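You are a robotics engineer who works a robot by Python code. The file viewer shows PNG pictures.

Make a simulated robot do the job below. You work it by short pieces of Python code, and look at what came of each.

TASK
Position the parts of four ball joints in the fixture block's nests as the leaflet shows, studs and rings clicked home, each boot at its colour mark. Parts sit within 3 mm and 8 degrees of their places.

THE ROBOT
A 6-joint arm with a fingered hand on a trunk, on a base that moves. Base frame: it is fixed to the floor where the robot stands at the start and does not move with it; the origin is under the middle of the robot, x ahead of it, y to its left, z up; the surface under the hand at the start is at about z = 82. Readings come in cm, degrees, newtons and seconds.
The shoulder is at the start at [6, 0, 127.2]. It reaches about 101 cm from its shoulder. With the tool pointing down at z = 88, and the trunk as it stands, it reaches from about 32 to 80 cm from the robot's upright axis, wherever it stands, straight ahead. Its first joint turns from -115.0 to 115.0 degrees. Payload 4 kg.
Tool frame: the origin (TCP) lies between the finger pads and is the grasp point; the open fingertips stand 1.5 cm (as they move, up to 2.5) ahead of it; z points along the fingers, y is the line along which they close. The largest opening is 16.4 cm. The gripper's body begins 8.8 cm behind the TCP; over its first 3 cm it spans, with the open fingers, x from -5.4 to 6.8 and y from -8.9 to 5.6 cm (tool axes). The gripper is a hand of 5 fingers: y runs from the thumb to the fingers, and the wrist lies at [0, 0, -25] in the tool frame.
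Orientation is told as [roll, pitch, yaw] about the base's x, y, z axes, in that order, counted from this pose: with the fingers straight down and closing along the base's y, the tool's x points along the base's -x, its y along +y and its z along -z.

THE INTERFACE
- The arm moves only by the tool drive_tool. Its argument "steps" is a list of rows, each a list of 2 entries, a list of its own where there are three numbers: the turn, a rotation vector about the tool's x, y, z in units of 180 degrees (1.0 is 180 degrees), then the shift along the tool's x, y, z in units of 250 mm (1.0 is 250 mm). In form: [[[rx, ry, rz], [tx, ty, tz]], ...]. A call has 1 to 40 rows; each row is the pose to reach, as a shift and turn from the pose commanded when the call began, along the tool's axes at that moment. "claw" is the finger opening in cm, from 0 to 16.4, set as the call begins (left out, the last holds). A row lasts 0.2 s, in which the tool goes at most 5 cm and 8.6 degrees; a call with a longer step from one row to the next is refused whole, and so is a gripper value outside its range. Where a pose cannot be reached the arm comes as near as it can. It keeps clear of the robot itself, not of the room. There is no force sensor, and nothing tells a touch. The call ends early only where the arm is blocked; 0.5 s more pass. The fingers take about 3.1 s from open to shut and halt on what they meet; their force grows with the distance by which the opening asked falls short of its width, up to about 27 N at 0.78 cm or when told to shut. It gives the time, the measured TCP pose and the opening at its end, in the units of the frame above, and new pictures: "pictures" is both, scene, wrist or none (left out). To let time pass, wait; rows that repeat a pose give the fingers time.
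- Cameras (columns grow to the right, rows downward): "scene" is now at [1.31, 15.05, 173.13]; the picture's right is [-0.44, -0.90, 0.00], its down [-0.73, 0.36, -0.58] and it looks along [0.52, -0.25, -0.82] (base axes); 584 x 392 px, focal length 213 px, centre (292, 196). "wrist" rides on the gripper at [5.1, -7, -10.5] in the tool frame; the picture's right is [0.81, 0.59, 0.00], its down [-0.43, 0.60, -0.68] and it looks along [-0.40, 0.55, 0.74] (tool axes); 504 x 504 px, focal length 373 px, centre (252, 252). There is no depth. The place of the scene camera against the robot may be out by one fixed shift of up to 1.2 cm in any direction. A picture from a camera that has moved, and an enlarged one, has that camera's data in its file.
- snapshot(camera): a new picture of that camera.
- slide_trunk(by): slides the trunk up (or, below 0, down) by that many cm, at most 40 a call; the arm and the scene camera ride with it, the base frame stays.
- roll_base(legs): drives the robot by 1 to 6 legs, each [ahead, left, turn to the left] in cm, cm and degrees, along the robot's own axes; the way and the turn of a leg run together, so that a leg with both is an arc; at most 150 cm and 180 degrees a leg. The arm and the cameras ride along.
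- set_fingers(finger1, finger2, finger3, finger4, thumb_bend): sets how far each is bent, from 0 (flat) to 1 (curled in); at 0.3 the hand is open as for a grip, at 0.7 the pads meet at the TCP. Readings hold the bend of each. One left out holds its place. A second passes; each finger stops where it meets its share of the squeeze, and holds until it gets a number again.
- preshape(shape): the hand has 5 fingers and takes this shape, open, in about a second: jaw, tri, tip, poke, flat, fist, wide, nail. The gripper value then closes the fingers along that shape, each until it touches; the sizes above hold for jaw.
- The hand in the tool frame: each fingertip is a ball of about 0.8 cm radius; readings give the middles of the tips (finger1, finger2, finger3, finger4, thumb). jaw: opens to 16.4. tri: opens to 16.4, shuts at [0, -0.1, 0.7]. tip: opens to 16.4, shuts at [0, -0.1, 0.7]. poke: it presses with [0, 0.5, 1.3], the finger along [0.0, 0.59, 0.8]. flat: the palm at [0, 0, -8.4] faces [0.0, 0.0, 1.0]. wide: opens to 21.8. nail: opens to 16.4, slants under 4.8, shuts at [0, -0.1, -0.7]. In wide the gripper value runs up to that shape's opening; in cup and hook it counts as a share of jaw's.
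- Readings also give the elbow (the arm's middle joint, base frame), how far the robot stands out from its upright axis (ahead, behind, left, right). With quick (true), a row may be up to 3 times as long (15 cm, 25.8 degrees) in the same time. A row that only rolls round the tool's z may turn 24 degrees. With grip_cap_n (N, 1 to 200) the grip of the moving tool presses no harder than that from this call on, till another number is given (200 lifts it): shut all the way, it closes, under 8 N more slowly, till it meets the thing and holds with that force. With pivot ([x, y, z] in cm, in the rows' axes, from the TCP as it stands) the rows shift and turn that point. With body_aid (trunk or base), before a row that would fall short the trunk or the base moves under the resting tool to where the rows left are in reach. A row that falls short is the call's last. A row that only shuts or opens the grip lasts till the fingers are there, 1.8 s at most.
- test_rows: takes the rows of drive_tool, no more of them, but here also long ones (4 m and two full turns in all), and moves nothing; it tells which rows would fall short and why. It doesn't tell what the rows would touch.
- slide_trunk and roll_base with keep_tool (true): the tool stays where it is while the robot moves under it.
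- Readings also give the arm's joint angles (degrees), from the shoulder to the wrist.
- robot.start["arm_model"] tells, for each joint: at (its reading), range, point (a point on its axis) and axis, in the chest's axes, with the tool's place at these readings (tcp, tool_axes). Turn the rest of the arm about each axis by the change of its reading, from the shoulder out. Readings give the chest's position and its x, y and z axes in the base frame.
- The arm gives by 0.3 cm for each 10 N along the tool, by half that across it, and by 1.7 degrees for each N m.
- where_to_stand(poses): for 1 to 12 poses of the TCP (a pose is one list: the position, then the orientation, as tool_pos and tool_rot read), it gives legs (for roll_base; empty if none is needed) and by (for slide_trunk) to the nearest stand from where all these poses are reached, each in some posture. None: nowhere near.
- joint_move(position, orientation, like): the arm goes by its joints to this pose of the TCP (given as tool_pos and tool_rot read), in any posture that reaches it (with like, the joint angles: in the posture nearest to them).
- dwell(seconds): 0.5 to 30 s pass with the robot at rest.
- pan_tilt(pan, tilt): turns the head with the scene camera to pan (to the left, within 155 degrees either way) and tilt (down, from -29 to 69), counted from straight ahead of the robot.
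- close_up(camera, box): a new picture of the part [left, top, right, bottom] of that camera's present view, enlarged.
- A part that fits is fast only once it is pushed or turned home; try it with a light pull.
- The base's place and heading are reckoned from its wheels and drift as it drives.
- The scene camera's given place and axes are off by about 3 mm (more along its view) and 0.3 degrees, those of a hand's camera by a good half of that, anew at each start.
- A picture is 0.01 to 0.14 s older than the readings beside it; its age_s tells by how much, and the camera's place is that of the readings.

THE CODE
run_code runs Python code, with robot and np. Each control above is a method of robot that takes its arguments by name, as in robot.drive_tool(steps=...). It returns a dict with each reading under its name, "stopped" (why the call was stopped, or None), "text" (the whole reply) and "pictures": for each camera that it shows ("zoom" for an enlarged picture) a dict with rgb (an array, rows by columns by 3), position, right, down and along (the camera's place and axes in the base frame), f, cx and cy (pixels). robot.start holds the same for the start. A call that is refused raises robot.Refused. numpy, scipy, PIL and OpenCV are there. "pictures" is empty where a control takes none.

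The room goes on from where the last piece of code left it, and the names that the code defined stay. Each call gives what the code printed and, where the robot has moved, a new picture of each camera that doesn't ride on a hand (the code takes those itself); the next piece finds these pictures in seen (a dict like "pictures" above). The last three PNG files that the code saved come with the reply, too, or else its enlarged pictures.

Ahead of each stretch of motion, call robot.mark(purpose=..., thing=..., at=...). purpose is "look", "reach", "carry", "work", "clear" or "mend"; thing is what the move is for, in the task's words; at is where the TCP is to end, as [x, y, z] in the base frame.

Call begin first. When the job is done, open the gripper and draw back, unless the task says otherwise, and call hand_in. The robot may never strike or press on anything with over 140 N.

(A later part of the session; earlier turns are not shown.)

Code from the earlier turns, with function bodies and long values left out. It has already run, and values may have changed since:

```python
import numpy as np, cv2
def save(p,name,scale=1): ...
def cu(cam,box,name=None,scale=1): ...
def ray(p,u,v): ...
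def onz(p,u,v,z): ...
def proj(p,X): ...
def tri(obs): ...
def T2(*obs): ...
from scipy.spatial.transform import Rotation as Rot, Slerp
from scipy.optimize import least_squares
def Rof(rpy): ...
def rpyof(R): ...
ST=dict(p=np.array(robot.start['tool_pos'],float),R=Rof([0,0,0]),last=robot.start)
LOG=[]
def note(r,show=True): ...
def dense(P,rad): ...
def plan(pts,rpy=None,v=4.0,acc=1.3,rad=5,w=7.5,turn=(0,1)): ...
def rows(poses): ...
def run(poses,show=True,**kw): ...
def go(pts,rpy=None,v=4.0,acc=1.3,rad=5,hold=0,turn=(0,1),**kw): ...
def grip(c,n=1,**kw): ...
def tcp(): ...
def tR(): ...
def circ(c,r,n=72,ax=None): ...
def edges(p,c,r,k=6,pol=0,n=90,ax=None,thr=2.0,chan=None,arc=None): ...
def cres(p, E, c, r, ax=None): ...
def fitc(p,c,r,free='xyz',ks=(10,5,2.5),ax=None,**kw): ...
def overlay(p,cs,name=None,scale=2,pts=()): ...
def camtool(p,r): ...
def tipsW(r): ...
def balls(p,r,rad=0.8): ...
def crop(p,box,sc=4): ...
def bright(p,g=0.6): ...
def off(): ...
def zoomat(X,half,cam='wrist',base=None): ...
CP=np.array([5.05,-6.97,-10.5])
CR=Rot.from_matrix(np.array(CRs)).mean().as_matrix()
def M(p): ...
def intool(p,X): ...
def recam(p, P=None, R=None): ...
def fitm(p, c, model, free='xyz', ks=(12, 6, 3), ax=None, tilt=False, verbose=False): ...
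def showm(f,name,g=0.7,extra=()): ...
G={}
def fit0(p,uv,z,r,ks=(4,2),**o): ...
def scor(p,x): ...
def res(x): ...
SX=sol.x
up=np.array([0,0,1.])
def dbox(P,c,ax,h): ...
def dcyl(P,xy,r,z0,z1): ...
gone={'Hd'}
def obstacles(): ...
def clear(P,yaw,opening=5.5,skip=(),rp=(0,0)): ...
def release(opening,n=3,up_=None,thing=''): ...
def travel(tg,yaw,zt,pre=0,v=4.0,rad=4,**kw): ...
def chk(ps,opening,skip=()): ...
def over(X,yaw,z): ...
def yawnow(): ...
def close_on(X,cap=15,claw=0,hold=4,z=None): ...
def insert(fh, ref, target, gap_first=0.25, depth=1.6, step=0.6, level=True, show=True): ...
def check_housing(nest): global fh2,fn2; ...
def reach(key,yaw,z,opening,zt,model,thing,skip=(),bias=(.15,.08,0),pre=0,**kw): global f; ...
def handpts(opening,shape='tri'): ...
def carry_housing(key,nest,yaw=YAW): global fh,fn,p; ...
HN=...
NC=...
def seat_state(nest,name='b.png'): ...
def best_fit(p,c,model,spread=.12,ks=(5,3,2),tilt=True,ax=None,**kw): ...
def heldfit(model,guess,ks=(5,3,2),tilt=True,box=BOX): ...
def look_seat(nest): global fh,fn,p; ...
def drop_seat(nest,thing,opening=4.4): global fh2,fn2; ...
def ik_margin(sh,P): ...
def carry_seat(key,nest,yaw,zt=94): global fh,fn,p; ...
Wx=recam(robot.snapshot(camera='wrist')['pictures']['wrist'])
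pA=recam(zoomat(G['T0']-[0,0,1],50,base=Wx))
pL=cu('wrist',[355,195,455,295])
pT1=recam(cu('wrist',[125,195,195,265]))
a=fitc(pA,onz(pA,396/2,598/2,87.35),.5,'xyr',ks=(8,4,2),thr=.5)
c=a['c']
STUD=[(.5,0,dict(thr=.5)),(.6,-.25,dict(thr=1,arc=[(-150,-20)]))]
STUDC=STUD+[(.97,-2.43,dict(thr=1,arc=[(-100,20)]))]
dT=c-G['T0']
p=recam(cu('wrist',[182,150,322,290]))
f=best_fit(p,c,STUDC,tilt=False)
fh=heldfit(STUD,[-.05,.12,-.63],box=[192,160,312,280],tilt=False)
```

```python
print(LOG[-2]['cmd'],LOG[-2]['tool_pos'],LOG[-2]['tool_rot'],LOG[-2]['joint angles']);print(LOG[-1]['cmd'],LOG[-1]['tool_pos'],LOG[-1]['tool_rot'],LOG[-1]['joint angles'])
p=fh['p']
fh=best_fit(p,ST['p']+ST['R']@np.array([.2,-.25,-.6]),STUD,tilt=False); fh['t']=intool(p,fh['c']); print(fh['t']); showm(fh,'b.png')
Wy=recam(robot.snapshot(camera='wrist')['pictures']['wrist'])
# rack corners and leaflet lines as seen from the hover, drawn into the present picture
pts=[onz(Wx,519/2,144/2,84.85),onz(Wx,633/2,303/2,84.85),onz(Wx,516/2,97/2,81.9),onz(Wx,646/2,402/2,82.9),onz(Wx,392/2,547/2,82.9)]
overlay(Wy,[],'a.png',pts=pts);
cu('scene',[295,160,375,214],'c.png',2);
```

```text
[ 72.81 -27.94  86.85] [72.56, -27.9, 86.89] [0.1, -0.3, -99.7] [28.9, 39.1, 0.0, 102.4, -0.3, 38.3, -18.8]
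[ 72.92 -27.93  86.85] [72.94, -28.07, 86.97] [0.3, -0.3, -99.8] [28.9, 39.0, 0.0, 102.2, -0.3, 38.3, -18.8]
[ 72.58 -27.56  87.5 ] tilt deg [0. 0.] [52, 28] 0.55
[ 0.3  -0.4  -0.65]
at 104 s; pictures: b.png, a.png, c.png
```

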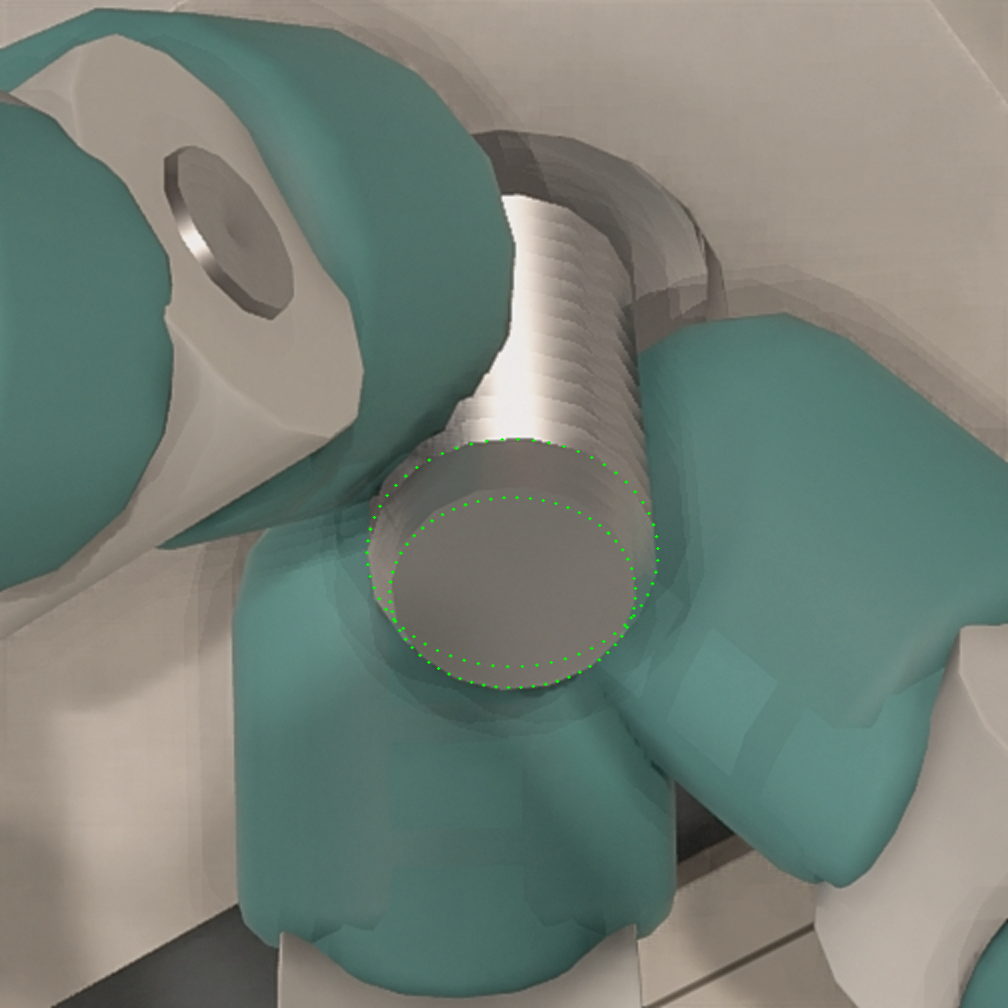

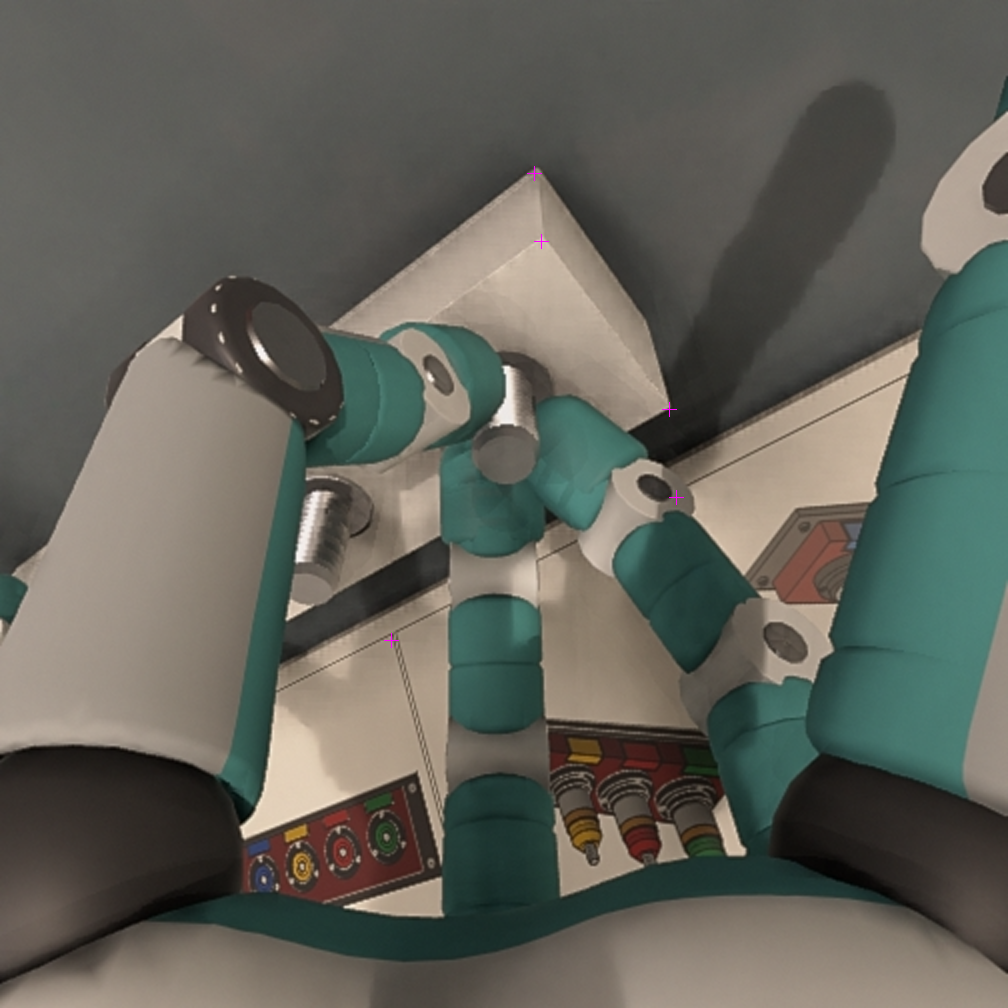

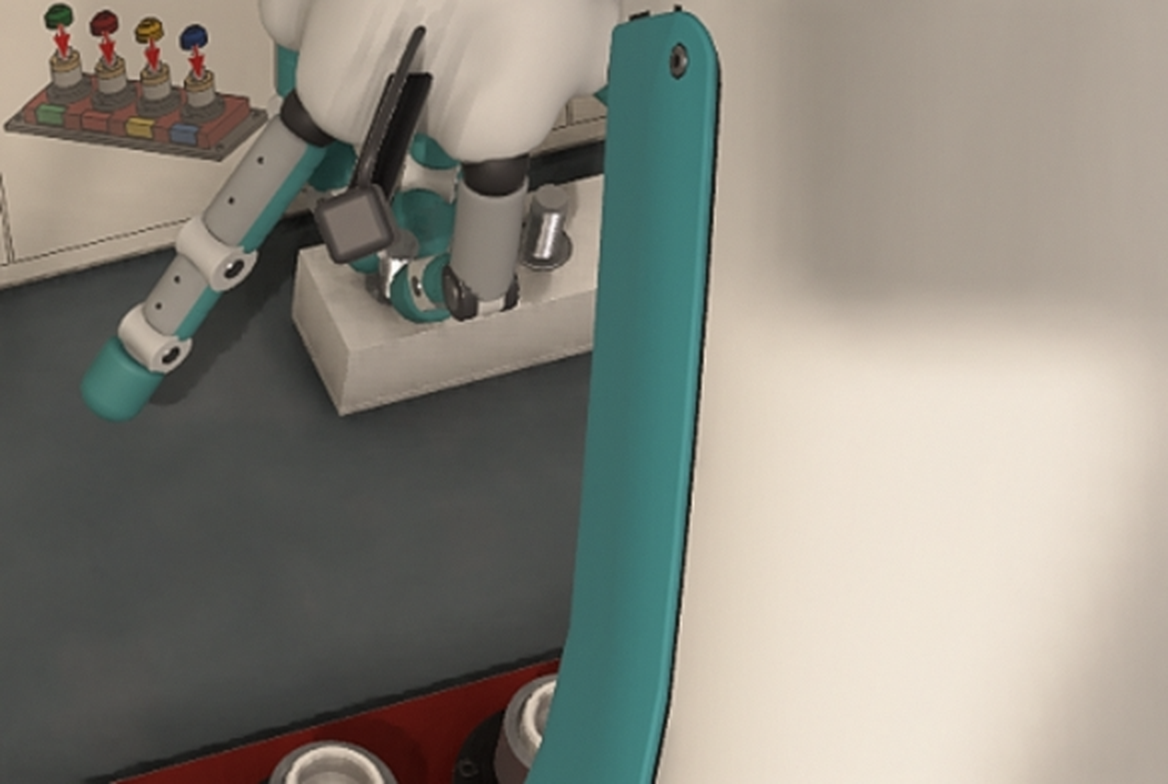

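```python
robot.mark(purpose='carry',thing='first stud out of the rack',at=[53.4,-29,92])
a=ST['p']+np.array([.33,-.3,0])
ps=[(a,ST['R'])]*2+[(a+[0,0,z],ST['R']) for z in (.5,1.2,2.1,3.2,4.3,5.2,5.8)]
run(ps)
Wy=recam(robot.snapshot(camera='wrist')['pictures']['wrist']);save(Wy,'a.png',2)
p=recam(cu('wrist',[182,125,322,265]));save(bright(p,.8),'b.png',2)
Sx=cu('scene',[300,155,360,195],'c.png',2)
```

```text
t 106.5 stop None pos [73.16, -28.05, 92.73] err [-0.09  0.18  0.08] rot [0.1, -0.3, -99.8] w 1.12 chest [19.79, -1.92, 116.25]
   bend [0.27, 0.7, 0.71, 0.27, 0.65] tips [[8.84, -2.9, 0.56], [0.52, 0.65, 0.68], [-0.52, 0.35, 0.54], [-8.93, -2.93, 0.52], [0.07, -1.24, 0.25]] j [28.8, 33.3, 0.0, 101.5, -0.3, 44.9, -18.8]
at 106 s; pictures: scene, a.png, b.png, c.png
```

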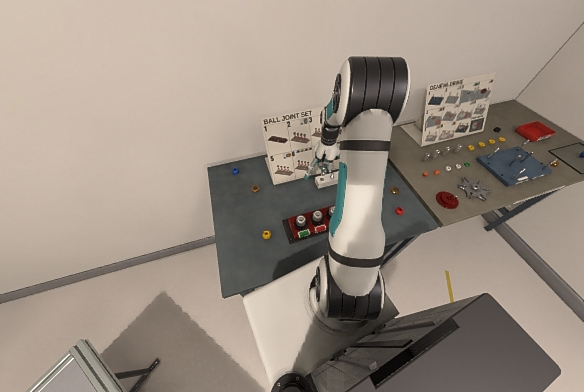

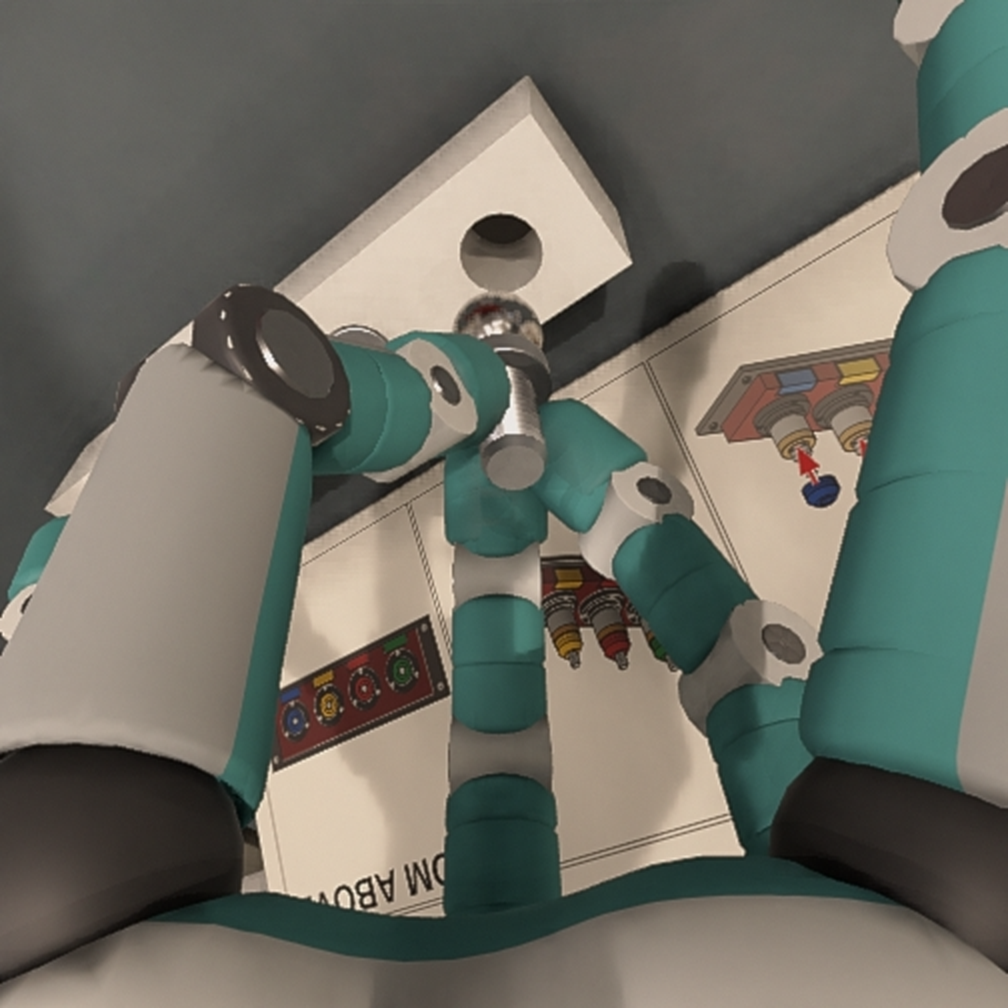

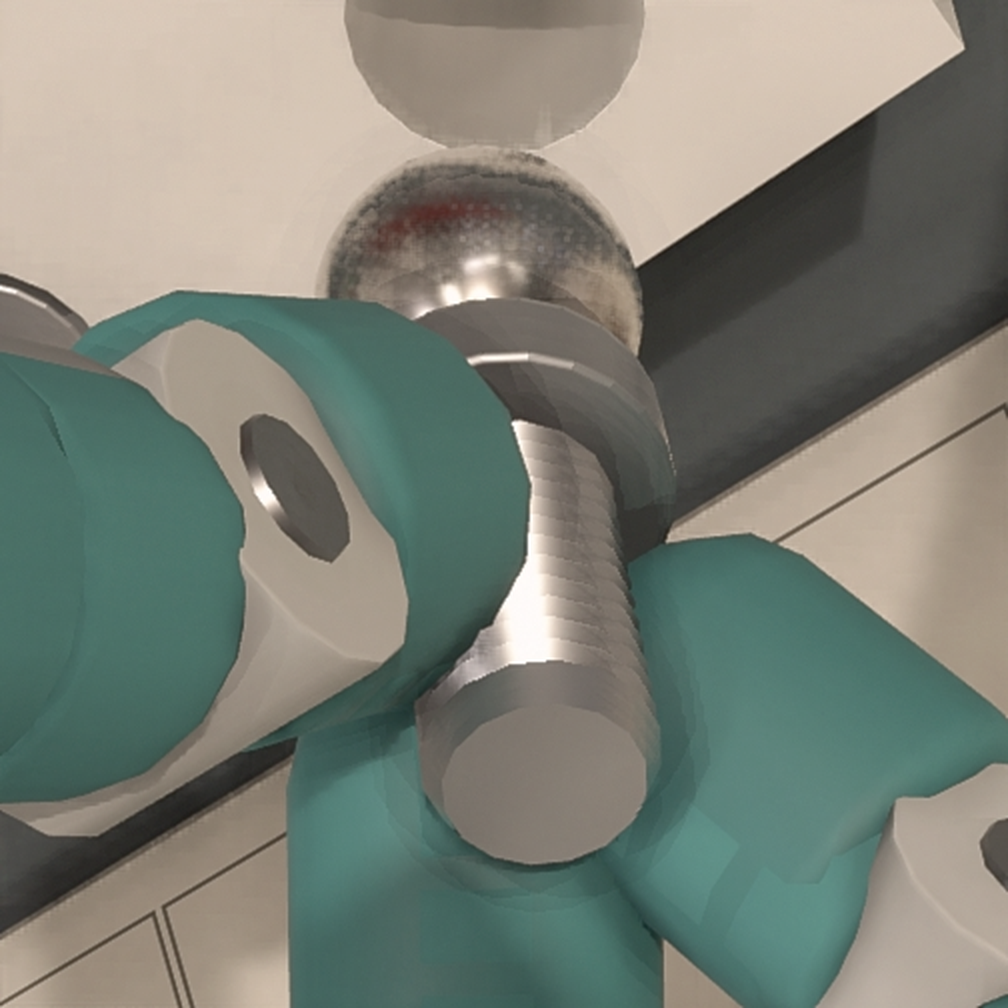

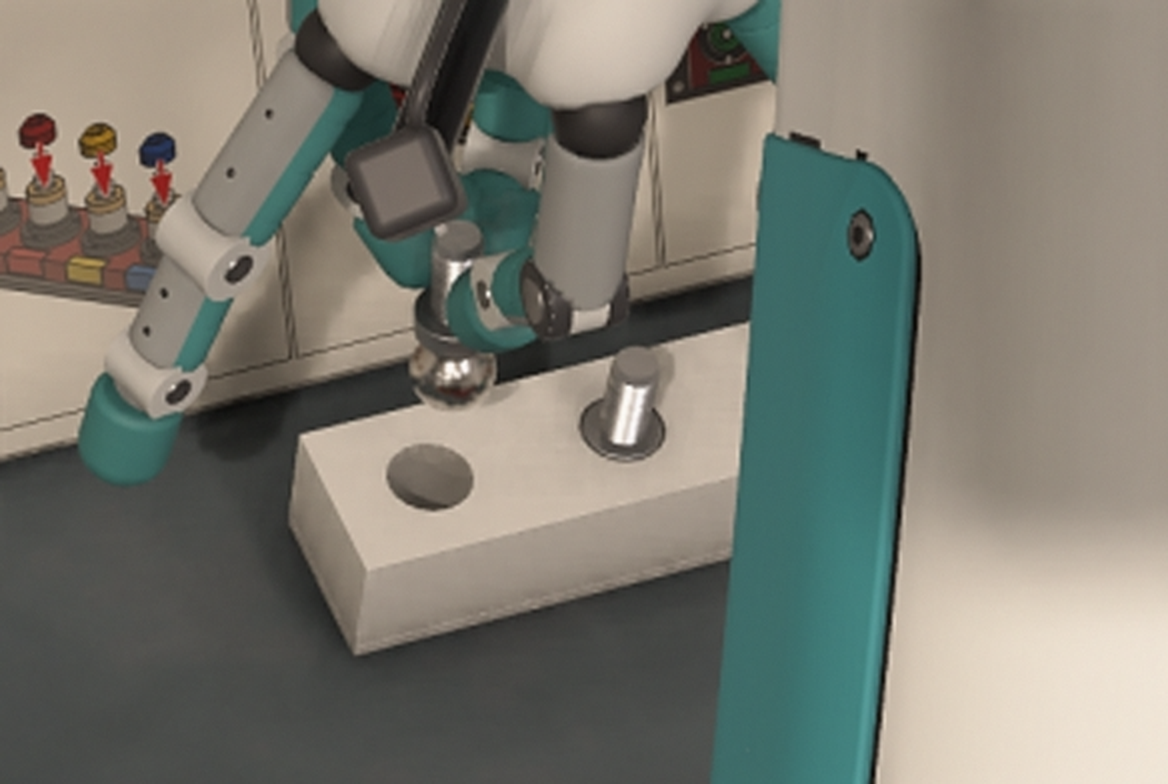

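```python
def prim(p,c,a,r,dz,o):
    X=c+a*dz
    if o.get('sphere'):
        v=np.array(p['position'])-X; d=np.linalg.norm(v); v=v/d
        return X+v*r*r/d, r*np.sqrt(1-(r/d)**2), v
    return X,r,a
def fitm(p,c,model,free='xyz',ks=(12,6,3),ax=None,tilt=False,verbose=False):
    c=np.array(c,float); a=np.array([0,0,1.]) if ax is None else np.array(ax,float)
    for k in ks:
        Es=[]
        for r,dz,o in model:
            X,rr,aa=prim(p,c,a,r,dz,o); Es.append(edges(p,X,rr,k,ax=aa,**{q:w_ for q,w_ in o.items() if q!='sphere'})[0])
        def unp(x):
            cc=x[:3] if free=='xyz' else np.r_[x[:2],c[2]]
            aa=a
            if tilt: aa=np.r_[x[-2:],1.];aa=aa/np.linalg.norm(aa)
            return cc,aa
        def res(x):
            cc,aa=unp(x)
            return np.concatenate([cres(p,E,*prim(p,cc,aa,*m)) for E,m in zip(Es,model) if len(E)])
        x0=c.copy() if free=='xyz' else c[:2].copy()
        if tilt: x0=np.r_[x0,a[:2]/a[2]]
        sol=least_squares(lambda d:res(x0+d),np.zeros(len(x0)),loss='cauchy',f_scale=max(0.4,k/6),jac=lambda d:np.array([(res(x0+d+1e-4*e)-res(x0+d-1e-4*e))/2e-4 for e in np.eye(len(x0))]).T)
        c,a=unp(x0+sol.x)
    es=[cres(p,E,*prim(p,c,a,*m)) if len(E) else np.array([]) for E,m in zip(Es,model)]
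    e=np.concatenate(es);inl=np.abs(e)<1
    out=dict(c=c,ax=a,n=[int((np.abs(x)<1).sum()) for x in es],rms=round(float(np.sqrt((e[inl]**2).mean())),2),E=[E[np.abs(x)<1] if len(E) else E for E,x in zip(Es,es)],p=p,model=model)
    if verbose: print(out['c'],'tilt deg',np.degrees(a[:2]),out['n'],out['rms'])
    return out
def showm(f,name,g=0.7,extra=()):
    return overlay(bright(f['p'],g),[prim(f['p'],f['c'],f['ax'],*m) for m in f['model']]+list(extra),name)
def atdist(p,u,v,d):
    o,dd=ray(p,u,v);return o+dd*d
TOP=[(.5,0,dict(thr=.5))]
X0=ST['p']+ST['R']@np.array([.3,-.2,-.6]); d0=np.linalg.norm(X0-p['position'])
ft=fitm(p,atdist(p,543/2,783/2,d0),TOP,ks=(6,3,2),verbose=True); ft=fitm(p,ft['c'],TOP,ks=(3,2),tilt=True,verbose=True)
fb=fitm(p,atdist(p,484/2,300/2,d0+3.9),[(1.0,0,dict(sphere=1,thr=1,arc=[(-175,10)]))],ks=(8,4,2),verbose=True)
v=ft['c']-fb['c'];print('top',intool(p,ft['c']),'ball',intool(p,fb['c']),'len',np.linalg.norm(v),'tilt',np.degrees(v[:2]/np.linalg.norm(v)))
ss=scor(Sx,SX)
print(tri([(ss,452/2,375/2),(p,*proj(p,fb['c'])[0])]),tri([(ss,457/2,238/2),(p,*proj(p,ft['c'])[0])]))
a_=v/np.linalg.norm(v)
overlay(bright(p,.8),[(ft['c'],.5,a_),prim(p,fb['c'],a_,1.0,0,dict(sphere=1)),(ft['c']-2.43*a_,.97,a_),(ft['c']-2.9*a_,1.0,a_)],'b.png');
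```

```text
[ 73.25 -27.98  93.1 ] tilt deg [0. 0.] [48] 0.63
[ 73.22 -27.95  93.16] tilt deg [3.04 3.1 ] [87] 0.33
[ 73.28 -28.51  87.84] tilt deg [0. 0.] [32] 0.38
top [ 0.27 -0.08 -0.51] ball [-0.27  0.08  4.81] len 5.343713121815451 tilt [-0.68  6.02]
(array([ 73.06, -28.13,  88.5 ]), [0.1, 0.1]) (array([ 72.68, -27.29,  94.  ]), [0.14, 0.14])
at 106 s; pictures: b.png
```

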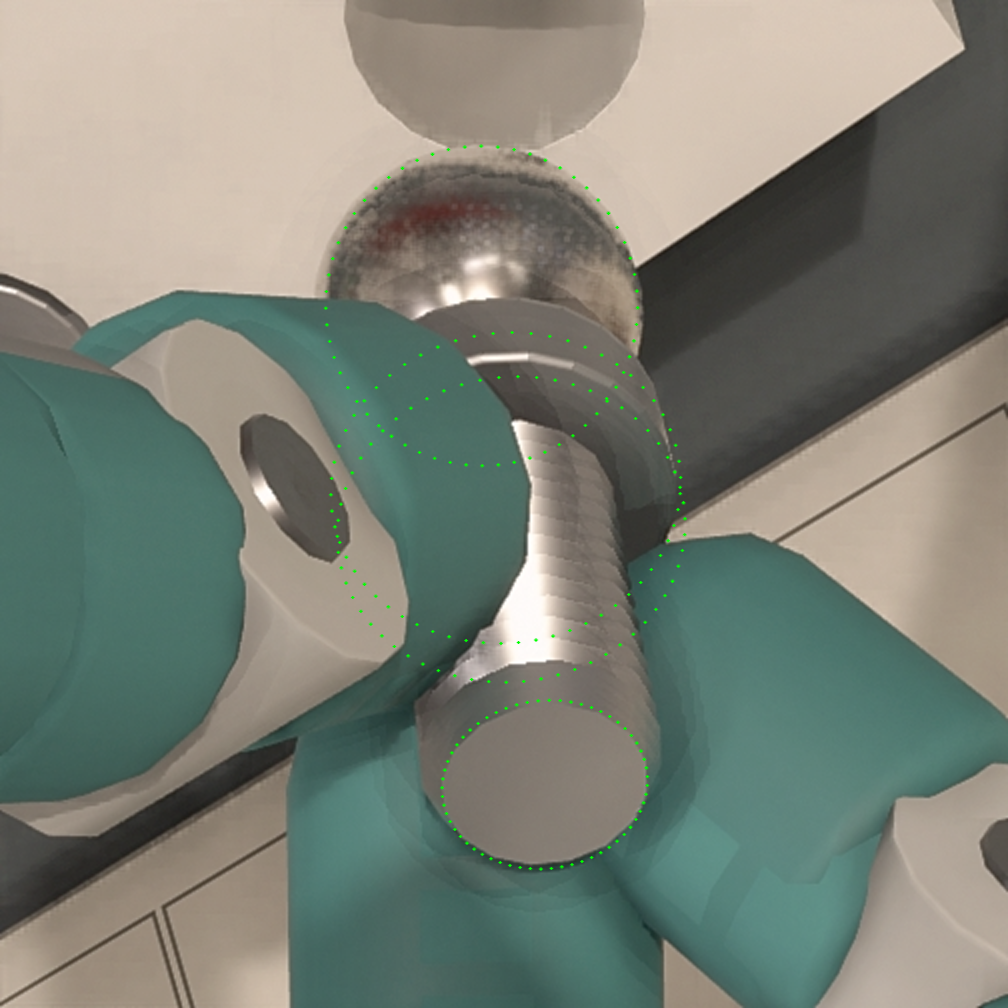

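```python
pH=recam(cu('wrist',[215,92,285,162]))
hh=fitc(pH,onz(Wy,501/2,252/2,84.95),1.07,'xyr',ks=(10,5,3),pol=1);print(hh['c'],hh['r'],hh['n'])
for dz in np.arange(-2.6,-3.3,-.1):
    E,_=edges(pH,hh['c']+[0,0,dz],hh['r'],10,pol=1,arc=[(60,120)],thr=2,n=180)
    print(round(dz,2),len(E),round(float(np.median(cres(pH,E,hh['c']+[0,0,dz],hh['r']))),1) if len(E) else None)
p=recam(cu('wrist',[202,140,302,240]));save(bright(p,.8),'a.png',2)
p1=recam(cu('wrist',[215,135,285,205]));save(bright(p1,.8),'c.png',2)
```

```text
[ 72.89 -27.99  84.95] 1.0514488898991228 76
-2.6 0 None
-2.7 12 9.3
-2.8 31 7.5
-2.9 31 7.5
-3.0 31 2.3
-3.1 31 -2.7
-3.2 31 -7.5
at 106 s; pictures: a.png, c.png
```

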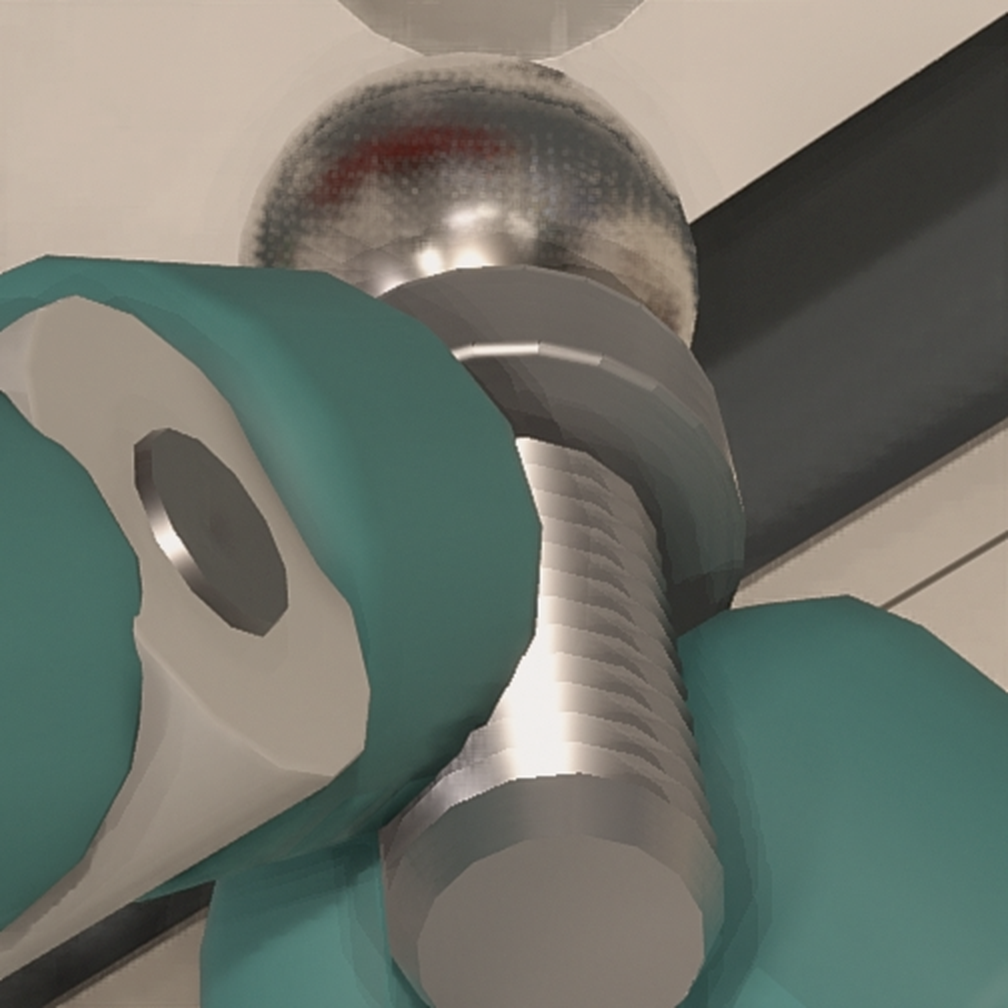

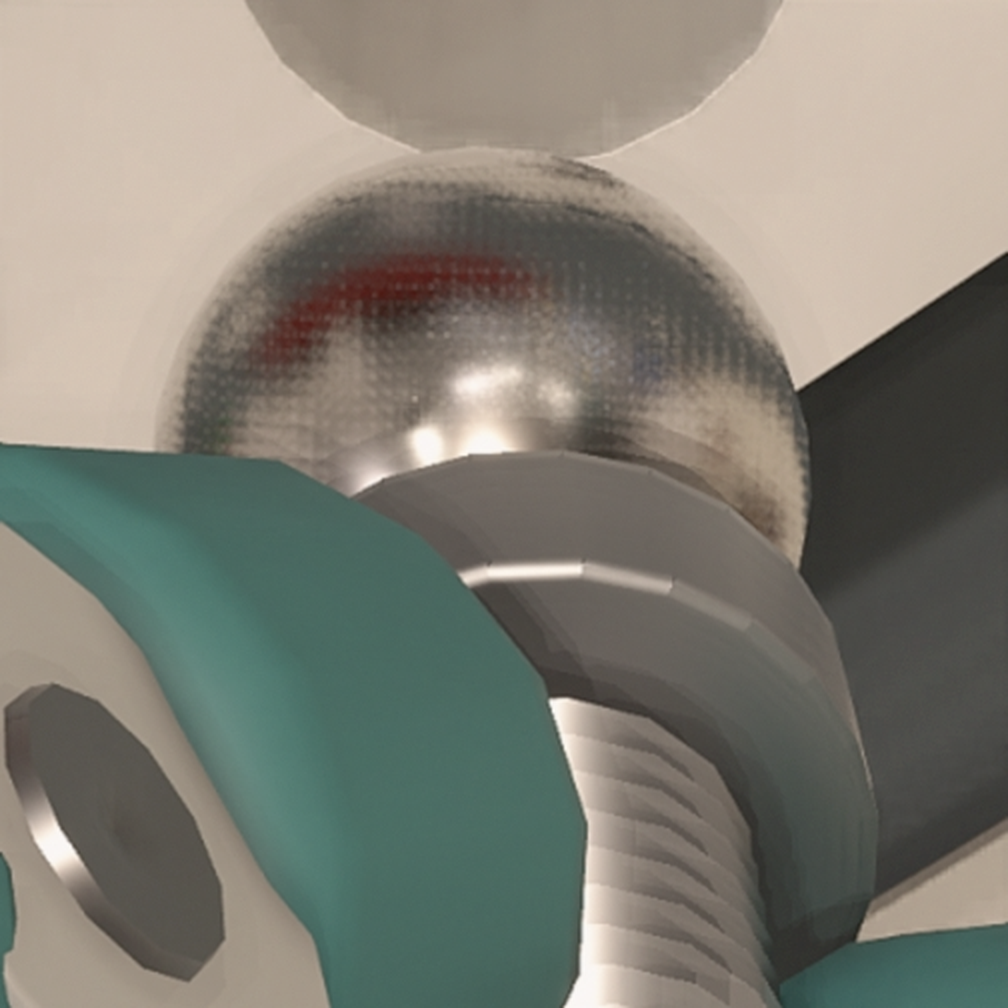

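```python
Eb=np.array([(155,443),(163,390),(193,318),(250,240),(335,178),(410,153),(478,147),(545,152),(620,180),(700,238),(765,318),(798,392),(809,460),(809,510),(802,560)])/2
def fitball(p,E,X0,r=1.0):
    s=least_squares(lambda d:cres(p,E,*prim(p,X0+d,np.array([0,0,1.]),r,0,dict(sphere=1))),np.zeros(3),x_scale=1,diff_step=None,jac='3-point');return X0+s.x,np.round(s.fun,1)
B,e=fitball(p1,Eb,fb['c']+[0,0,.5]);print(B,e)
pT=recam(cu('wrist',[222,198,292,268]))
ft=best_fit(pT,ft['c'],TOP,ks=(4,3,2),tilt=False,ax=[0,.1,1])
v=ft['c']-B;print('top',intool(p,ft['c']),'ball',intool(p,B),'len',np.linalg.norm(v),'tilt',np.degrees(v[:2]/np.linalg.norm(v)))
a_=v/np.linalg.norm(v)
p=recam(cu('wrist',[187,130,317,260]))
overlay(bright(p,.8),[(ft['c'],.5,a_),prim(p,B,a_,1.0,0,dict(sphere=1)),(ft['c']-2.45*a_,.98,a_),(ft['c']-3.0*a_,.98,a_)],'b.png');
```

```text
[ 72.97 -28.2   88.7 ] [ 1.1 -0.1  0.2 -0.6 -1.1 -0.5  0.3 -0.6  0.5  1.7  0.6 -0.6 -0.3 -0.3 -0.5]
[ 73.39 -28.11  92.88] tilt deg [0.   5.73] [44] 0.47
top [ 0.14  0.11 -0.23] ball [-0.03 -0.28  3.95] len 4.2027001058833555 tilt [5.72 1.31]
at 106 s; pictures: b.png
```

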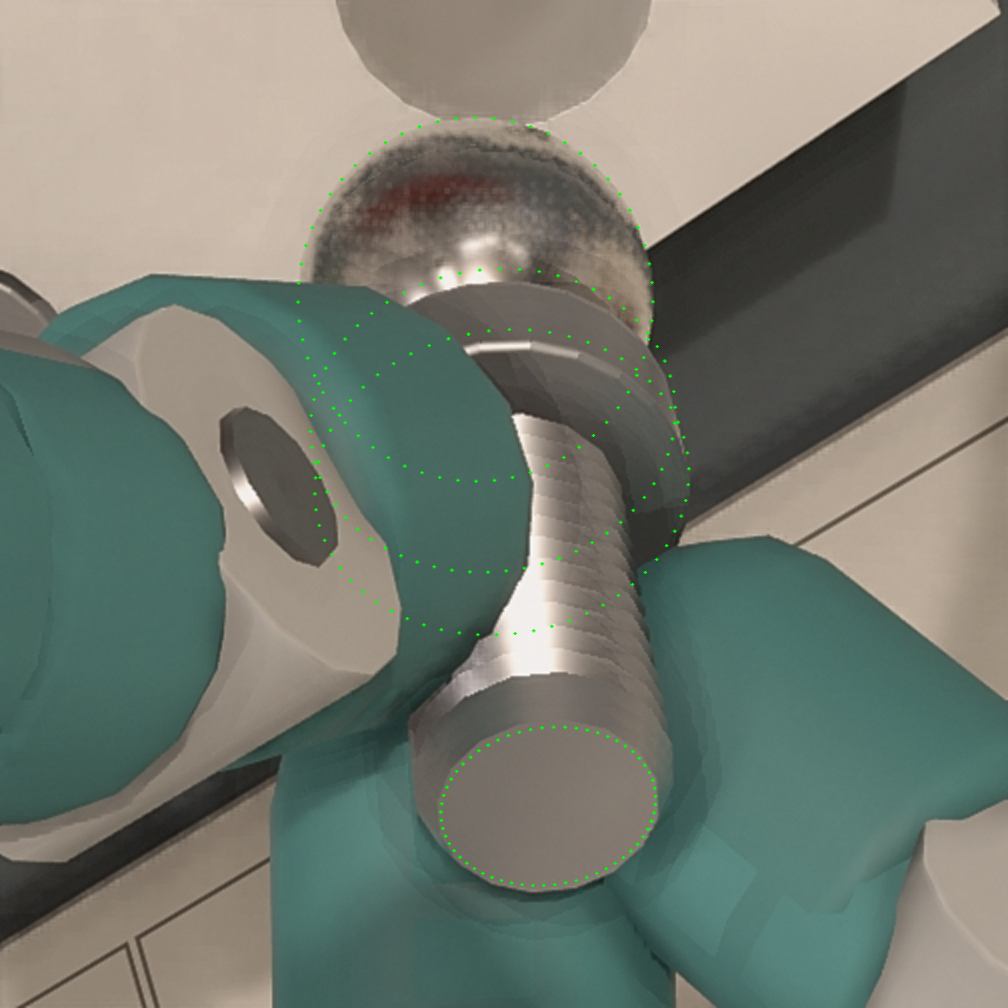

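```python
def rayz_tool(p,X,zt):
    # point on the camera ray through X whose tool-frame z is zt
    t=intool(p,X); return CP+(t-CP)*(zt-CP[2])/(t[2]-CP[2])
Tt=rayz_tool(pT,ft['c'],-0.61); Bt=intool(p1,B); print(Tt,Bt,np.linalg.norm(Tt-Bt))
def upright(yaw,axt):
    # hand orientation near this yaw in which the tool-frame direction axt points straight up
    R=Rof([0,0,yaw]); a=R@axt/np.linalg.norm(axt); ang=np.arccos(a[2]); n=np.cross(a,[0,0,1.]); n=n/np.linalg.norm(n) if ang>1e-6 else n
    return Rot.from_rotvec(n*ang).as_matrix()@R
def carry(tg,R1,zt,rad=2.5,opening=1.2,skip=(),v=4.0):
    a=ST['p']; pts=[]
    if zt>a[2]+.3: pts.append([a[0],a[1],zt])
    pts+=[[tg[0],tg[1],max(zt,tg[2]+.01)],tg]
    ps=plan(pts,rpyof(R1),v=v,acc=1.0,rad=rad,turn=(.1,.85))
    c,t=chk(ps,opening,skip=skip); assert c>.3 and 'every' in t
    return run(ps)
nest='green'; R1=upright(-100,Tt-Bt); print(rpyof(R1))
tg=NC[nest]+[0,0,2.8+1.0+1.2]-R1@Bt
robot.mark(purpose='carry',thing='first stud into the seat at the green mark',at=list(map(float,tg-[0,0,2.7])))
carry(tg,R1,96.5)
p=recam(cu('wrist',[152,60,352,260]))
HS=[(1.8,2.4,dict(pol=-1,arc=[(-150,20)],thr=1)),(1.353,2.75,dict(pol=-1,arc=[(-150,20)],thr=1))]+HN[1:]
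fn=best_fit(p,NC[nest],HS,tilt=False)
Bw=ST['p']+ST['R']@Bt;Tw=ST['p']+ST['R']@Tt
showm(fn,'a.png',extra=[prim(p,Bw,up,1.0,0,dict(sphere=1)),(Tw,.5)]);print('seat top - ball',fn['c']+[0,0,2.8]-Bw)
Sx=scor(cu('scene',[270,185,330,225],'c.png',2),SX)
```

```text
[ 0.32 -0.15 -0.61] [-0.03 -0.28  3.95] 4.57823605498539
[  1.67   4.39 -99.94]
clearance (4.31, 'nest red row 10/11') | every row is in reach
t 109.2 stop None pos [56.52, -8.33, 95.31] err [-0.22  0.04 -0.09] rot [1.8, 4.1, -99.9] w 1.13 chest [19.62, -1.98, 116.29]
   bend [0.27, 0.7, 0.71, 0.27, 0.65] tips [[8.84, -2.9, 0.56], [0.56, 0.58, 0.65], [-0.47, 0.25, 0.65], [-8.93, -2.93, 0.52], [0.01, -1.32, 0.45]] j [15.2, 1.3, 0.0, 144.2, 7.8, 33.3, -11.7]
[56.75 -8.24 86.41] tilt deg [0. 0.] [28, 41, 44, 28] 0.43
seat top - ball [ 0.13 -0.17 -2.24]
at 109 s; pictures: scene, a.png, c.png
```

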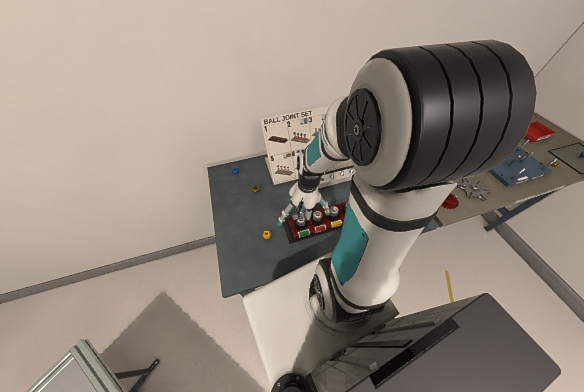

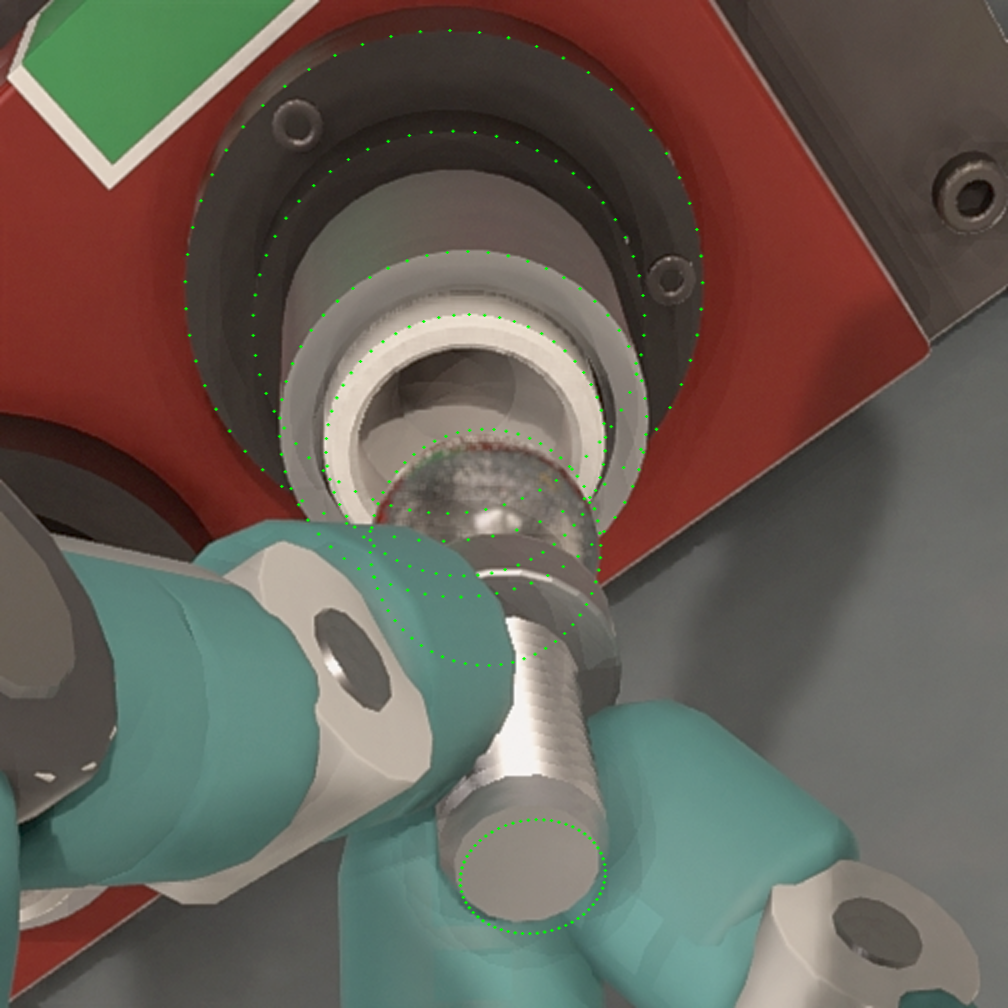

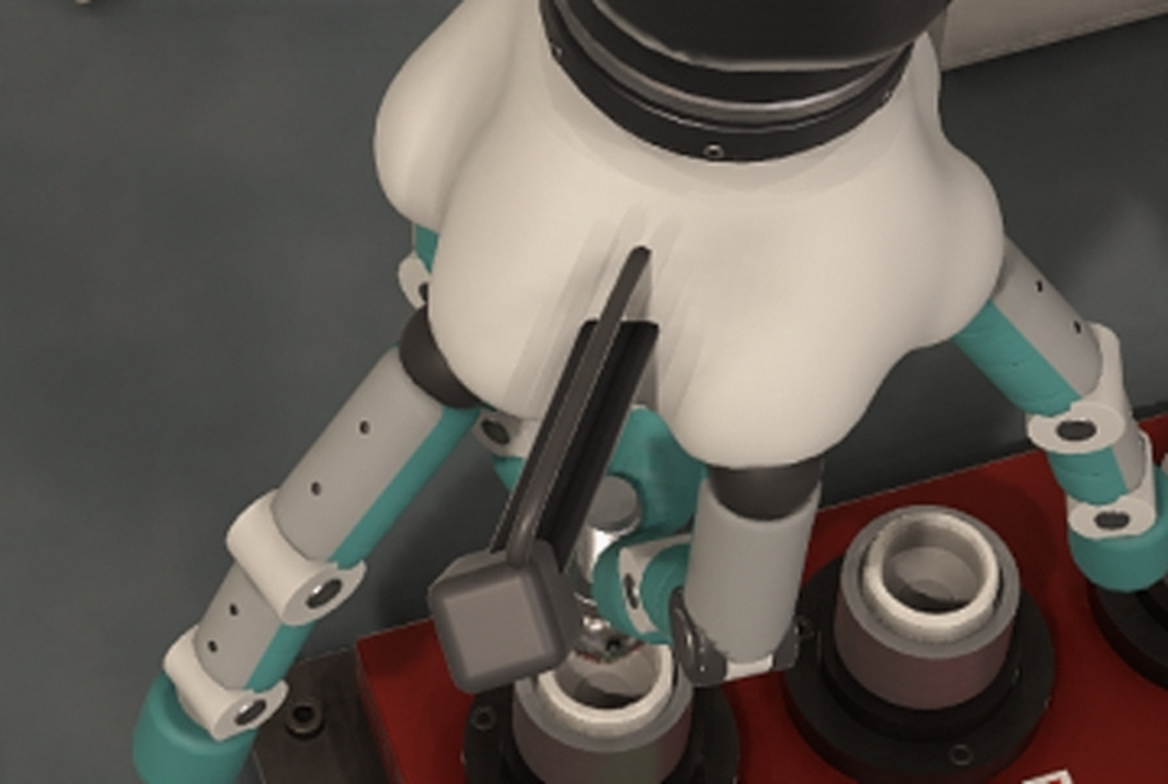

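```python
def tool_ray(p,u,v,zt):
    d=CR@np.array([(u-p['cx'])/p['f'],(v-p['cy'])/p['f'],1.]); return CP+d*(zt-CP[2])/d[2]
Tt=tool_ray(p,528/2,866/2,-0.61); print(Tt,np.degrees((ST['R']@(Tt-Bt))[:2]/4.56))
q=recam(cu('wrist',[205,105,285,185]))
st=fn['c']+[0,0,2.8]
fs=fitm(q,st-[0,0,.06],[(1.353,0,dict(pol=-1,arc=[(-200,20)],thr=1))],free='xy',ks=(8,4),verbose=True)
st=fs['c']+[0,0,.06]
overlay(bright(q,.8),[(st-[0,0,.09],1.025),(st-[0,0,.9],1.025),(st-[0,0,1.4],.58)],'a.png');
```

```text
[ 0.36 -0.26 -0.61] [-1.26  0.67]
[56.74 -8.25 89.15] tilt deg [0. 0.] [47] 0.46
at 109 s; pictures: a.png
```

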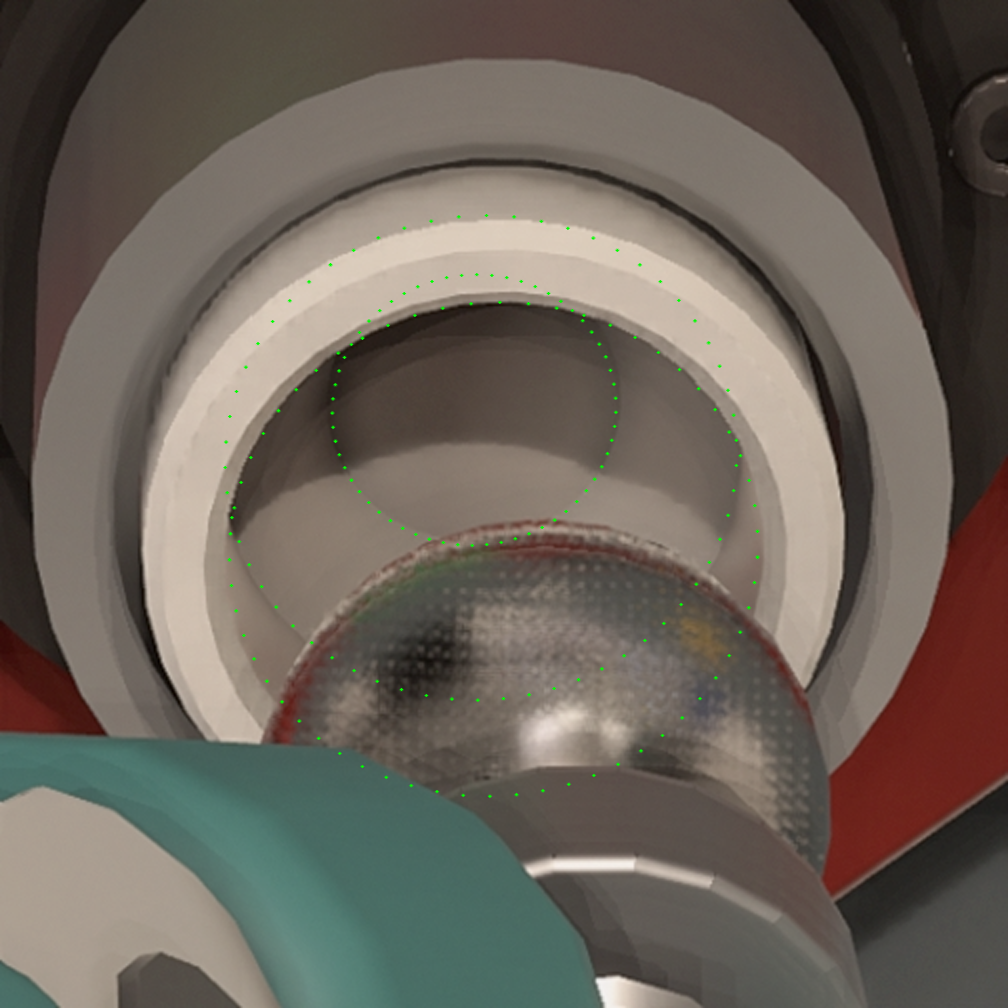

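```python
R1=upright(-100,Tt-Bt)
def ball_at(z): return (st+[0,0,z]-R1@Bt,R1)
run([ball_at(z) for z in (1.6,1.1,.6,.2,-.1,-.4)])
def stud_state(name='a.png',show=True,guess=None):
    global fS,fN
    p=recam(cu('wrist',[152,90,352,290]))
    HS2=[(1.8,2.4,dict(pol=-1,arc=[(-140,20)],thr=1)),(1.8,0.3,dict(arc=[(-130,-20)],thr=1)),(1.353,2.75,dict(pol=-1,arc=[(-130,20)],thr=1))]+HN[1:]
    fN=best_fit(p,(st-[0,0,2.8]) if guess is None else guess,HS2,tilt=False)
    Bw=ST['p']+ST['R']@Bt;Tw=ST['p']+ST['R']@Tt
    print('ball (if unslipped) - seat top',Bw-fN['c']-[0,0,2.8],' nest in cmd frame - before',fN['c']-(st-[0,0,2.8]))
    showm(fN,name,extra=[prim(p,Bw,up,1.0,0,dict(sphere=1)),(Tw,.5)])
    return p
p=stud_state()
```

```text
t 110.9 stop None pos [56.78, -8.62, 92.95] err [-0.17 -0.03  0.2 ] rot [0.4, 4.5, -100.1] w 1.14 chest [19.57, -1.97, 116.3]
   bend [0.27, 0.7, 0.71, 0.27, 0.65] tips [[8.84, -2.9, 0.56], [0.61, 0.6, 0.69], [-0.43, 0.32, 0.46], [-8.93, -2.93, 0.52], [0.01, -1.32, 0.45]] j [15.7, 6.7, 0.0, 142.8, 8.8, 30.8, -13.3]
[56.67 -8.2  86.08] tilt deg [0. 0.] [38, 24, 36, 22, 11] 0.43
ball (if unslipped) - seat top [ 0.08 -0.05 -0.07]  nest in cmd frame - before [-0.08  0.05 -0.33]
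at 111 s; pictures: scene, a.png
```

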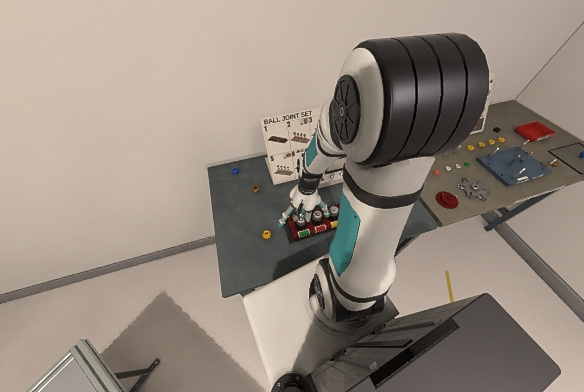

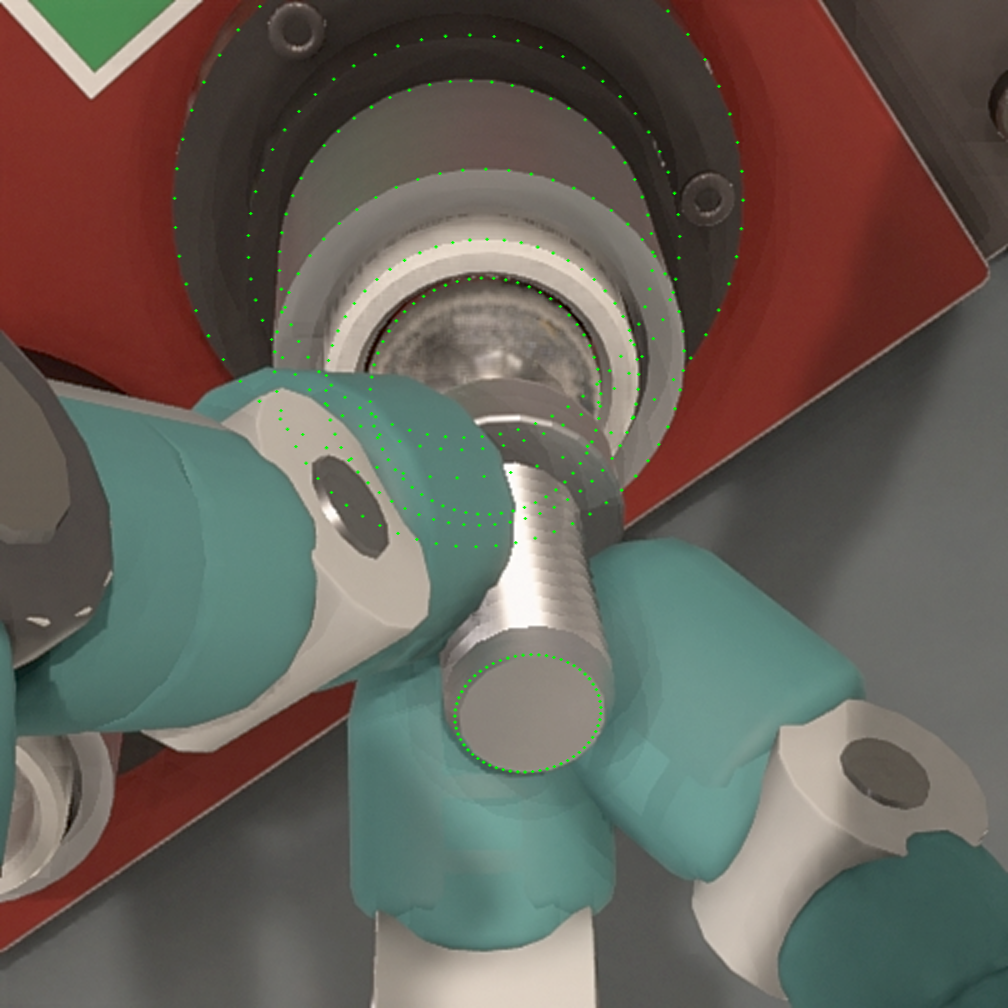

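```python
robot.mark(purpose='work',thing='press the first stud home',at=list(map(float,ball_at(-.8)[0])))
run([ball_at(z) for z in (-.6,-.8)])
p=stud_state()
```

```text
t 111.8 stop None pos [56.89, -8.71, 92.77] err [-0.06 -0.12  0.42] rot [0.5, 4.5, -100.1] w 1.21 chest [19.45, -1.87, 116.2]
   bend [0.27, 0.7, 0.72, 0.27, 0.65] tips [[8.84, -2.9, 0.56], [0.73, 0.47, 0.55], [-0.41, 0.24, 0.5], [-8.93, -2.93, 0.52], [0.01, -1.32, 0.45]] j [15.7, 7.1, 0.0, 142.8, 9.0, 30.4, -13.5]
[56.63 -8.18 85.85] tilt deg [0. 0.] [32, 26, 35, 19, 7] 0.47
ball (if unslipped) - seat top [ 0.11 -0.07 -0.24]  nest in cmd frame - before [-0.11  0.07 -0.56]
at 112 s; pictures: scene, a.png
```

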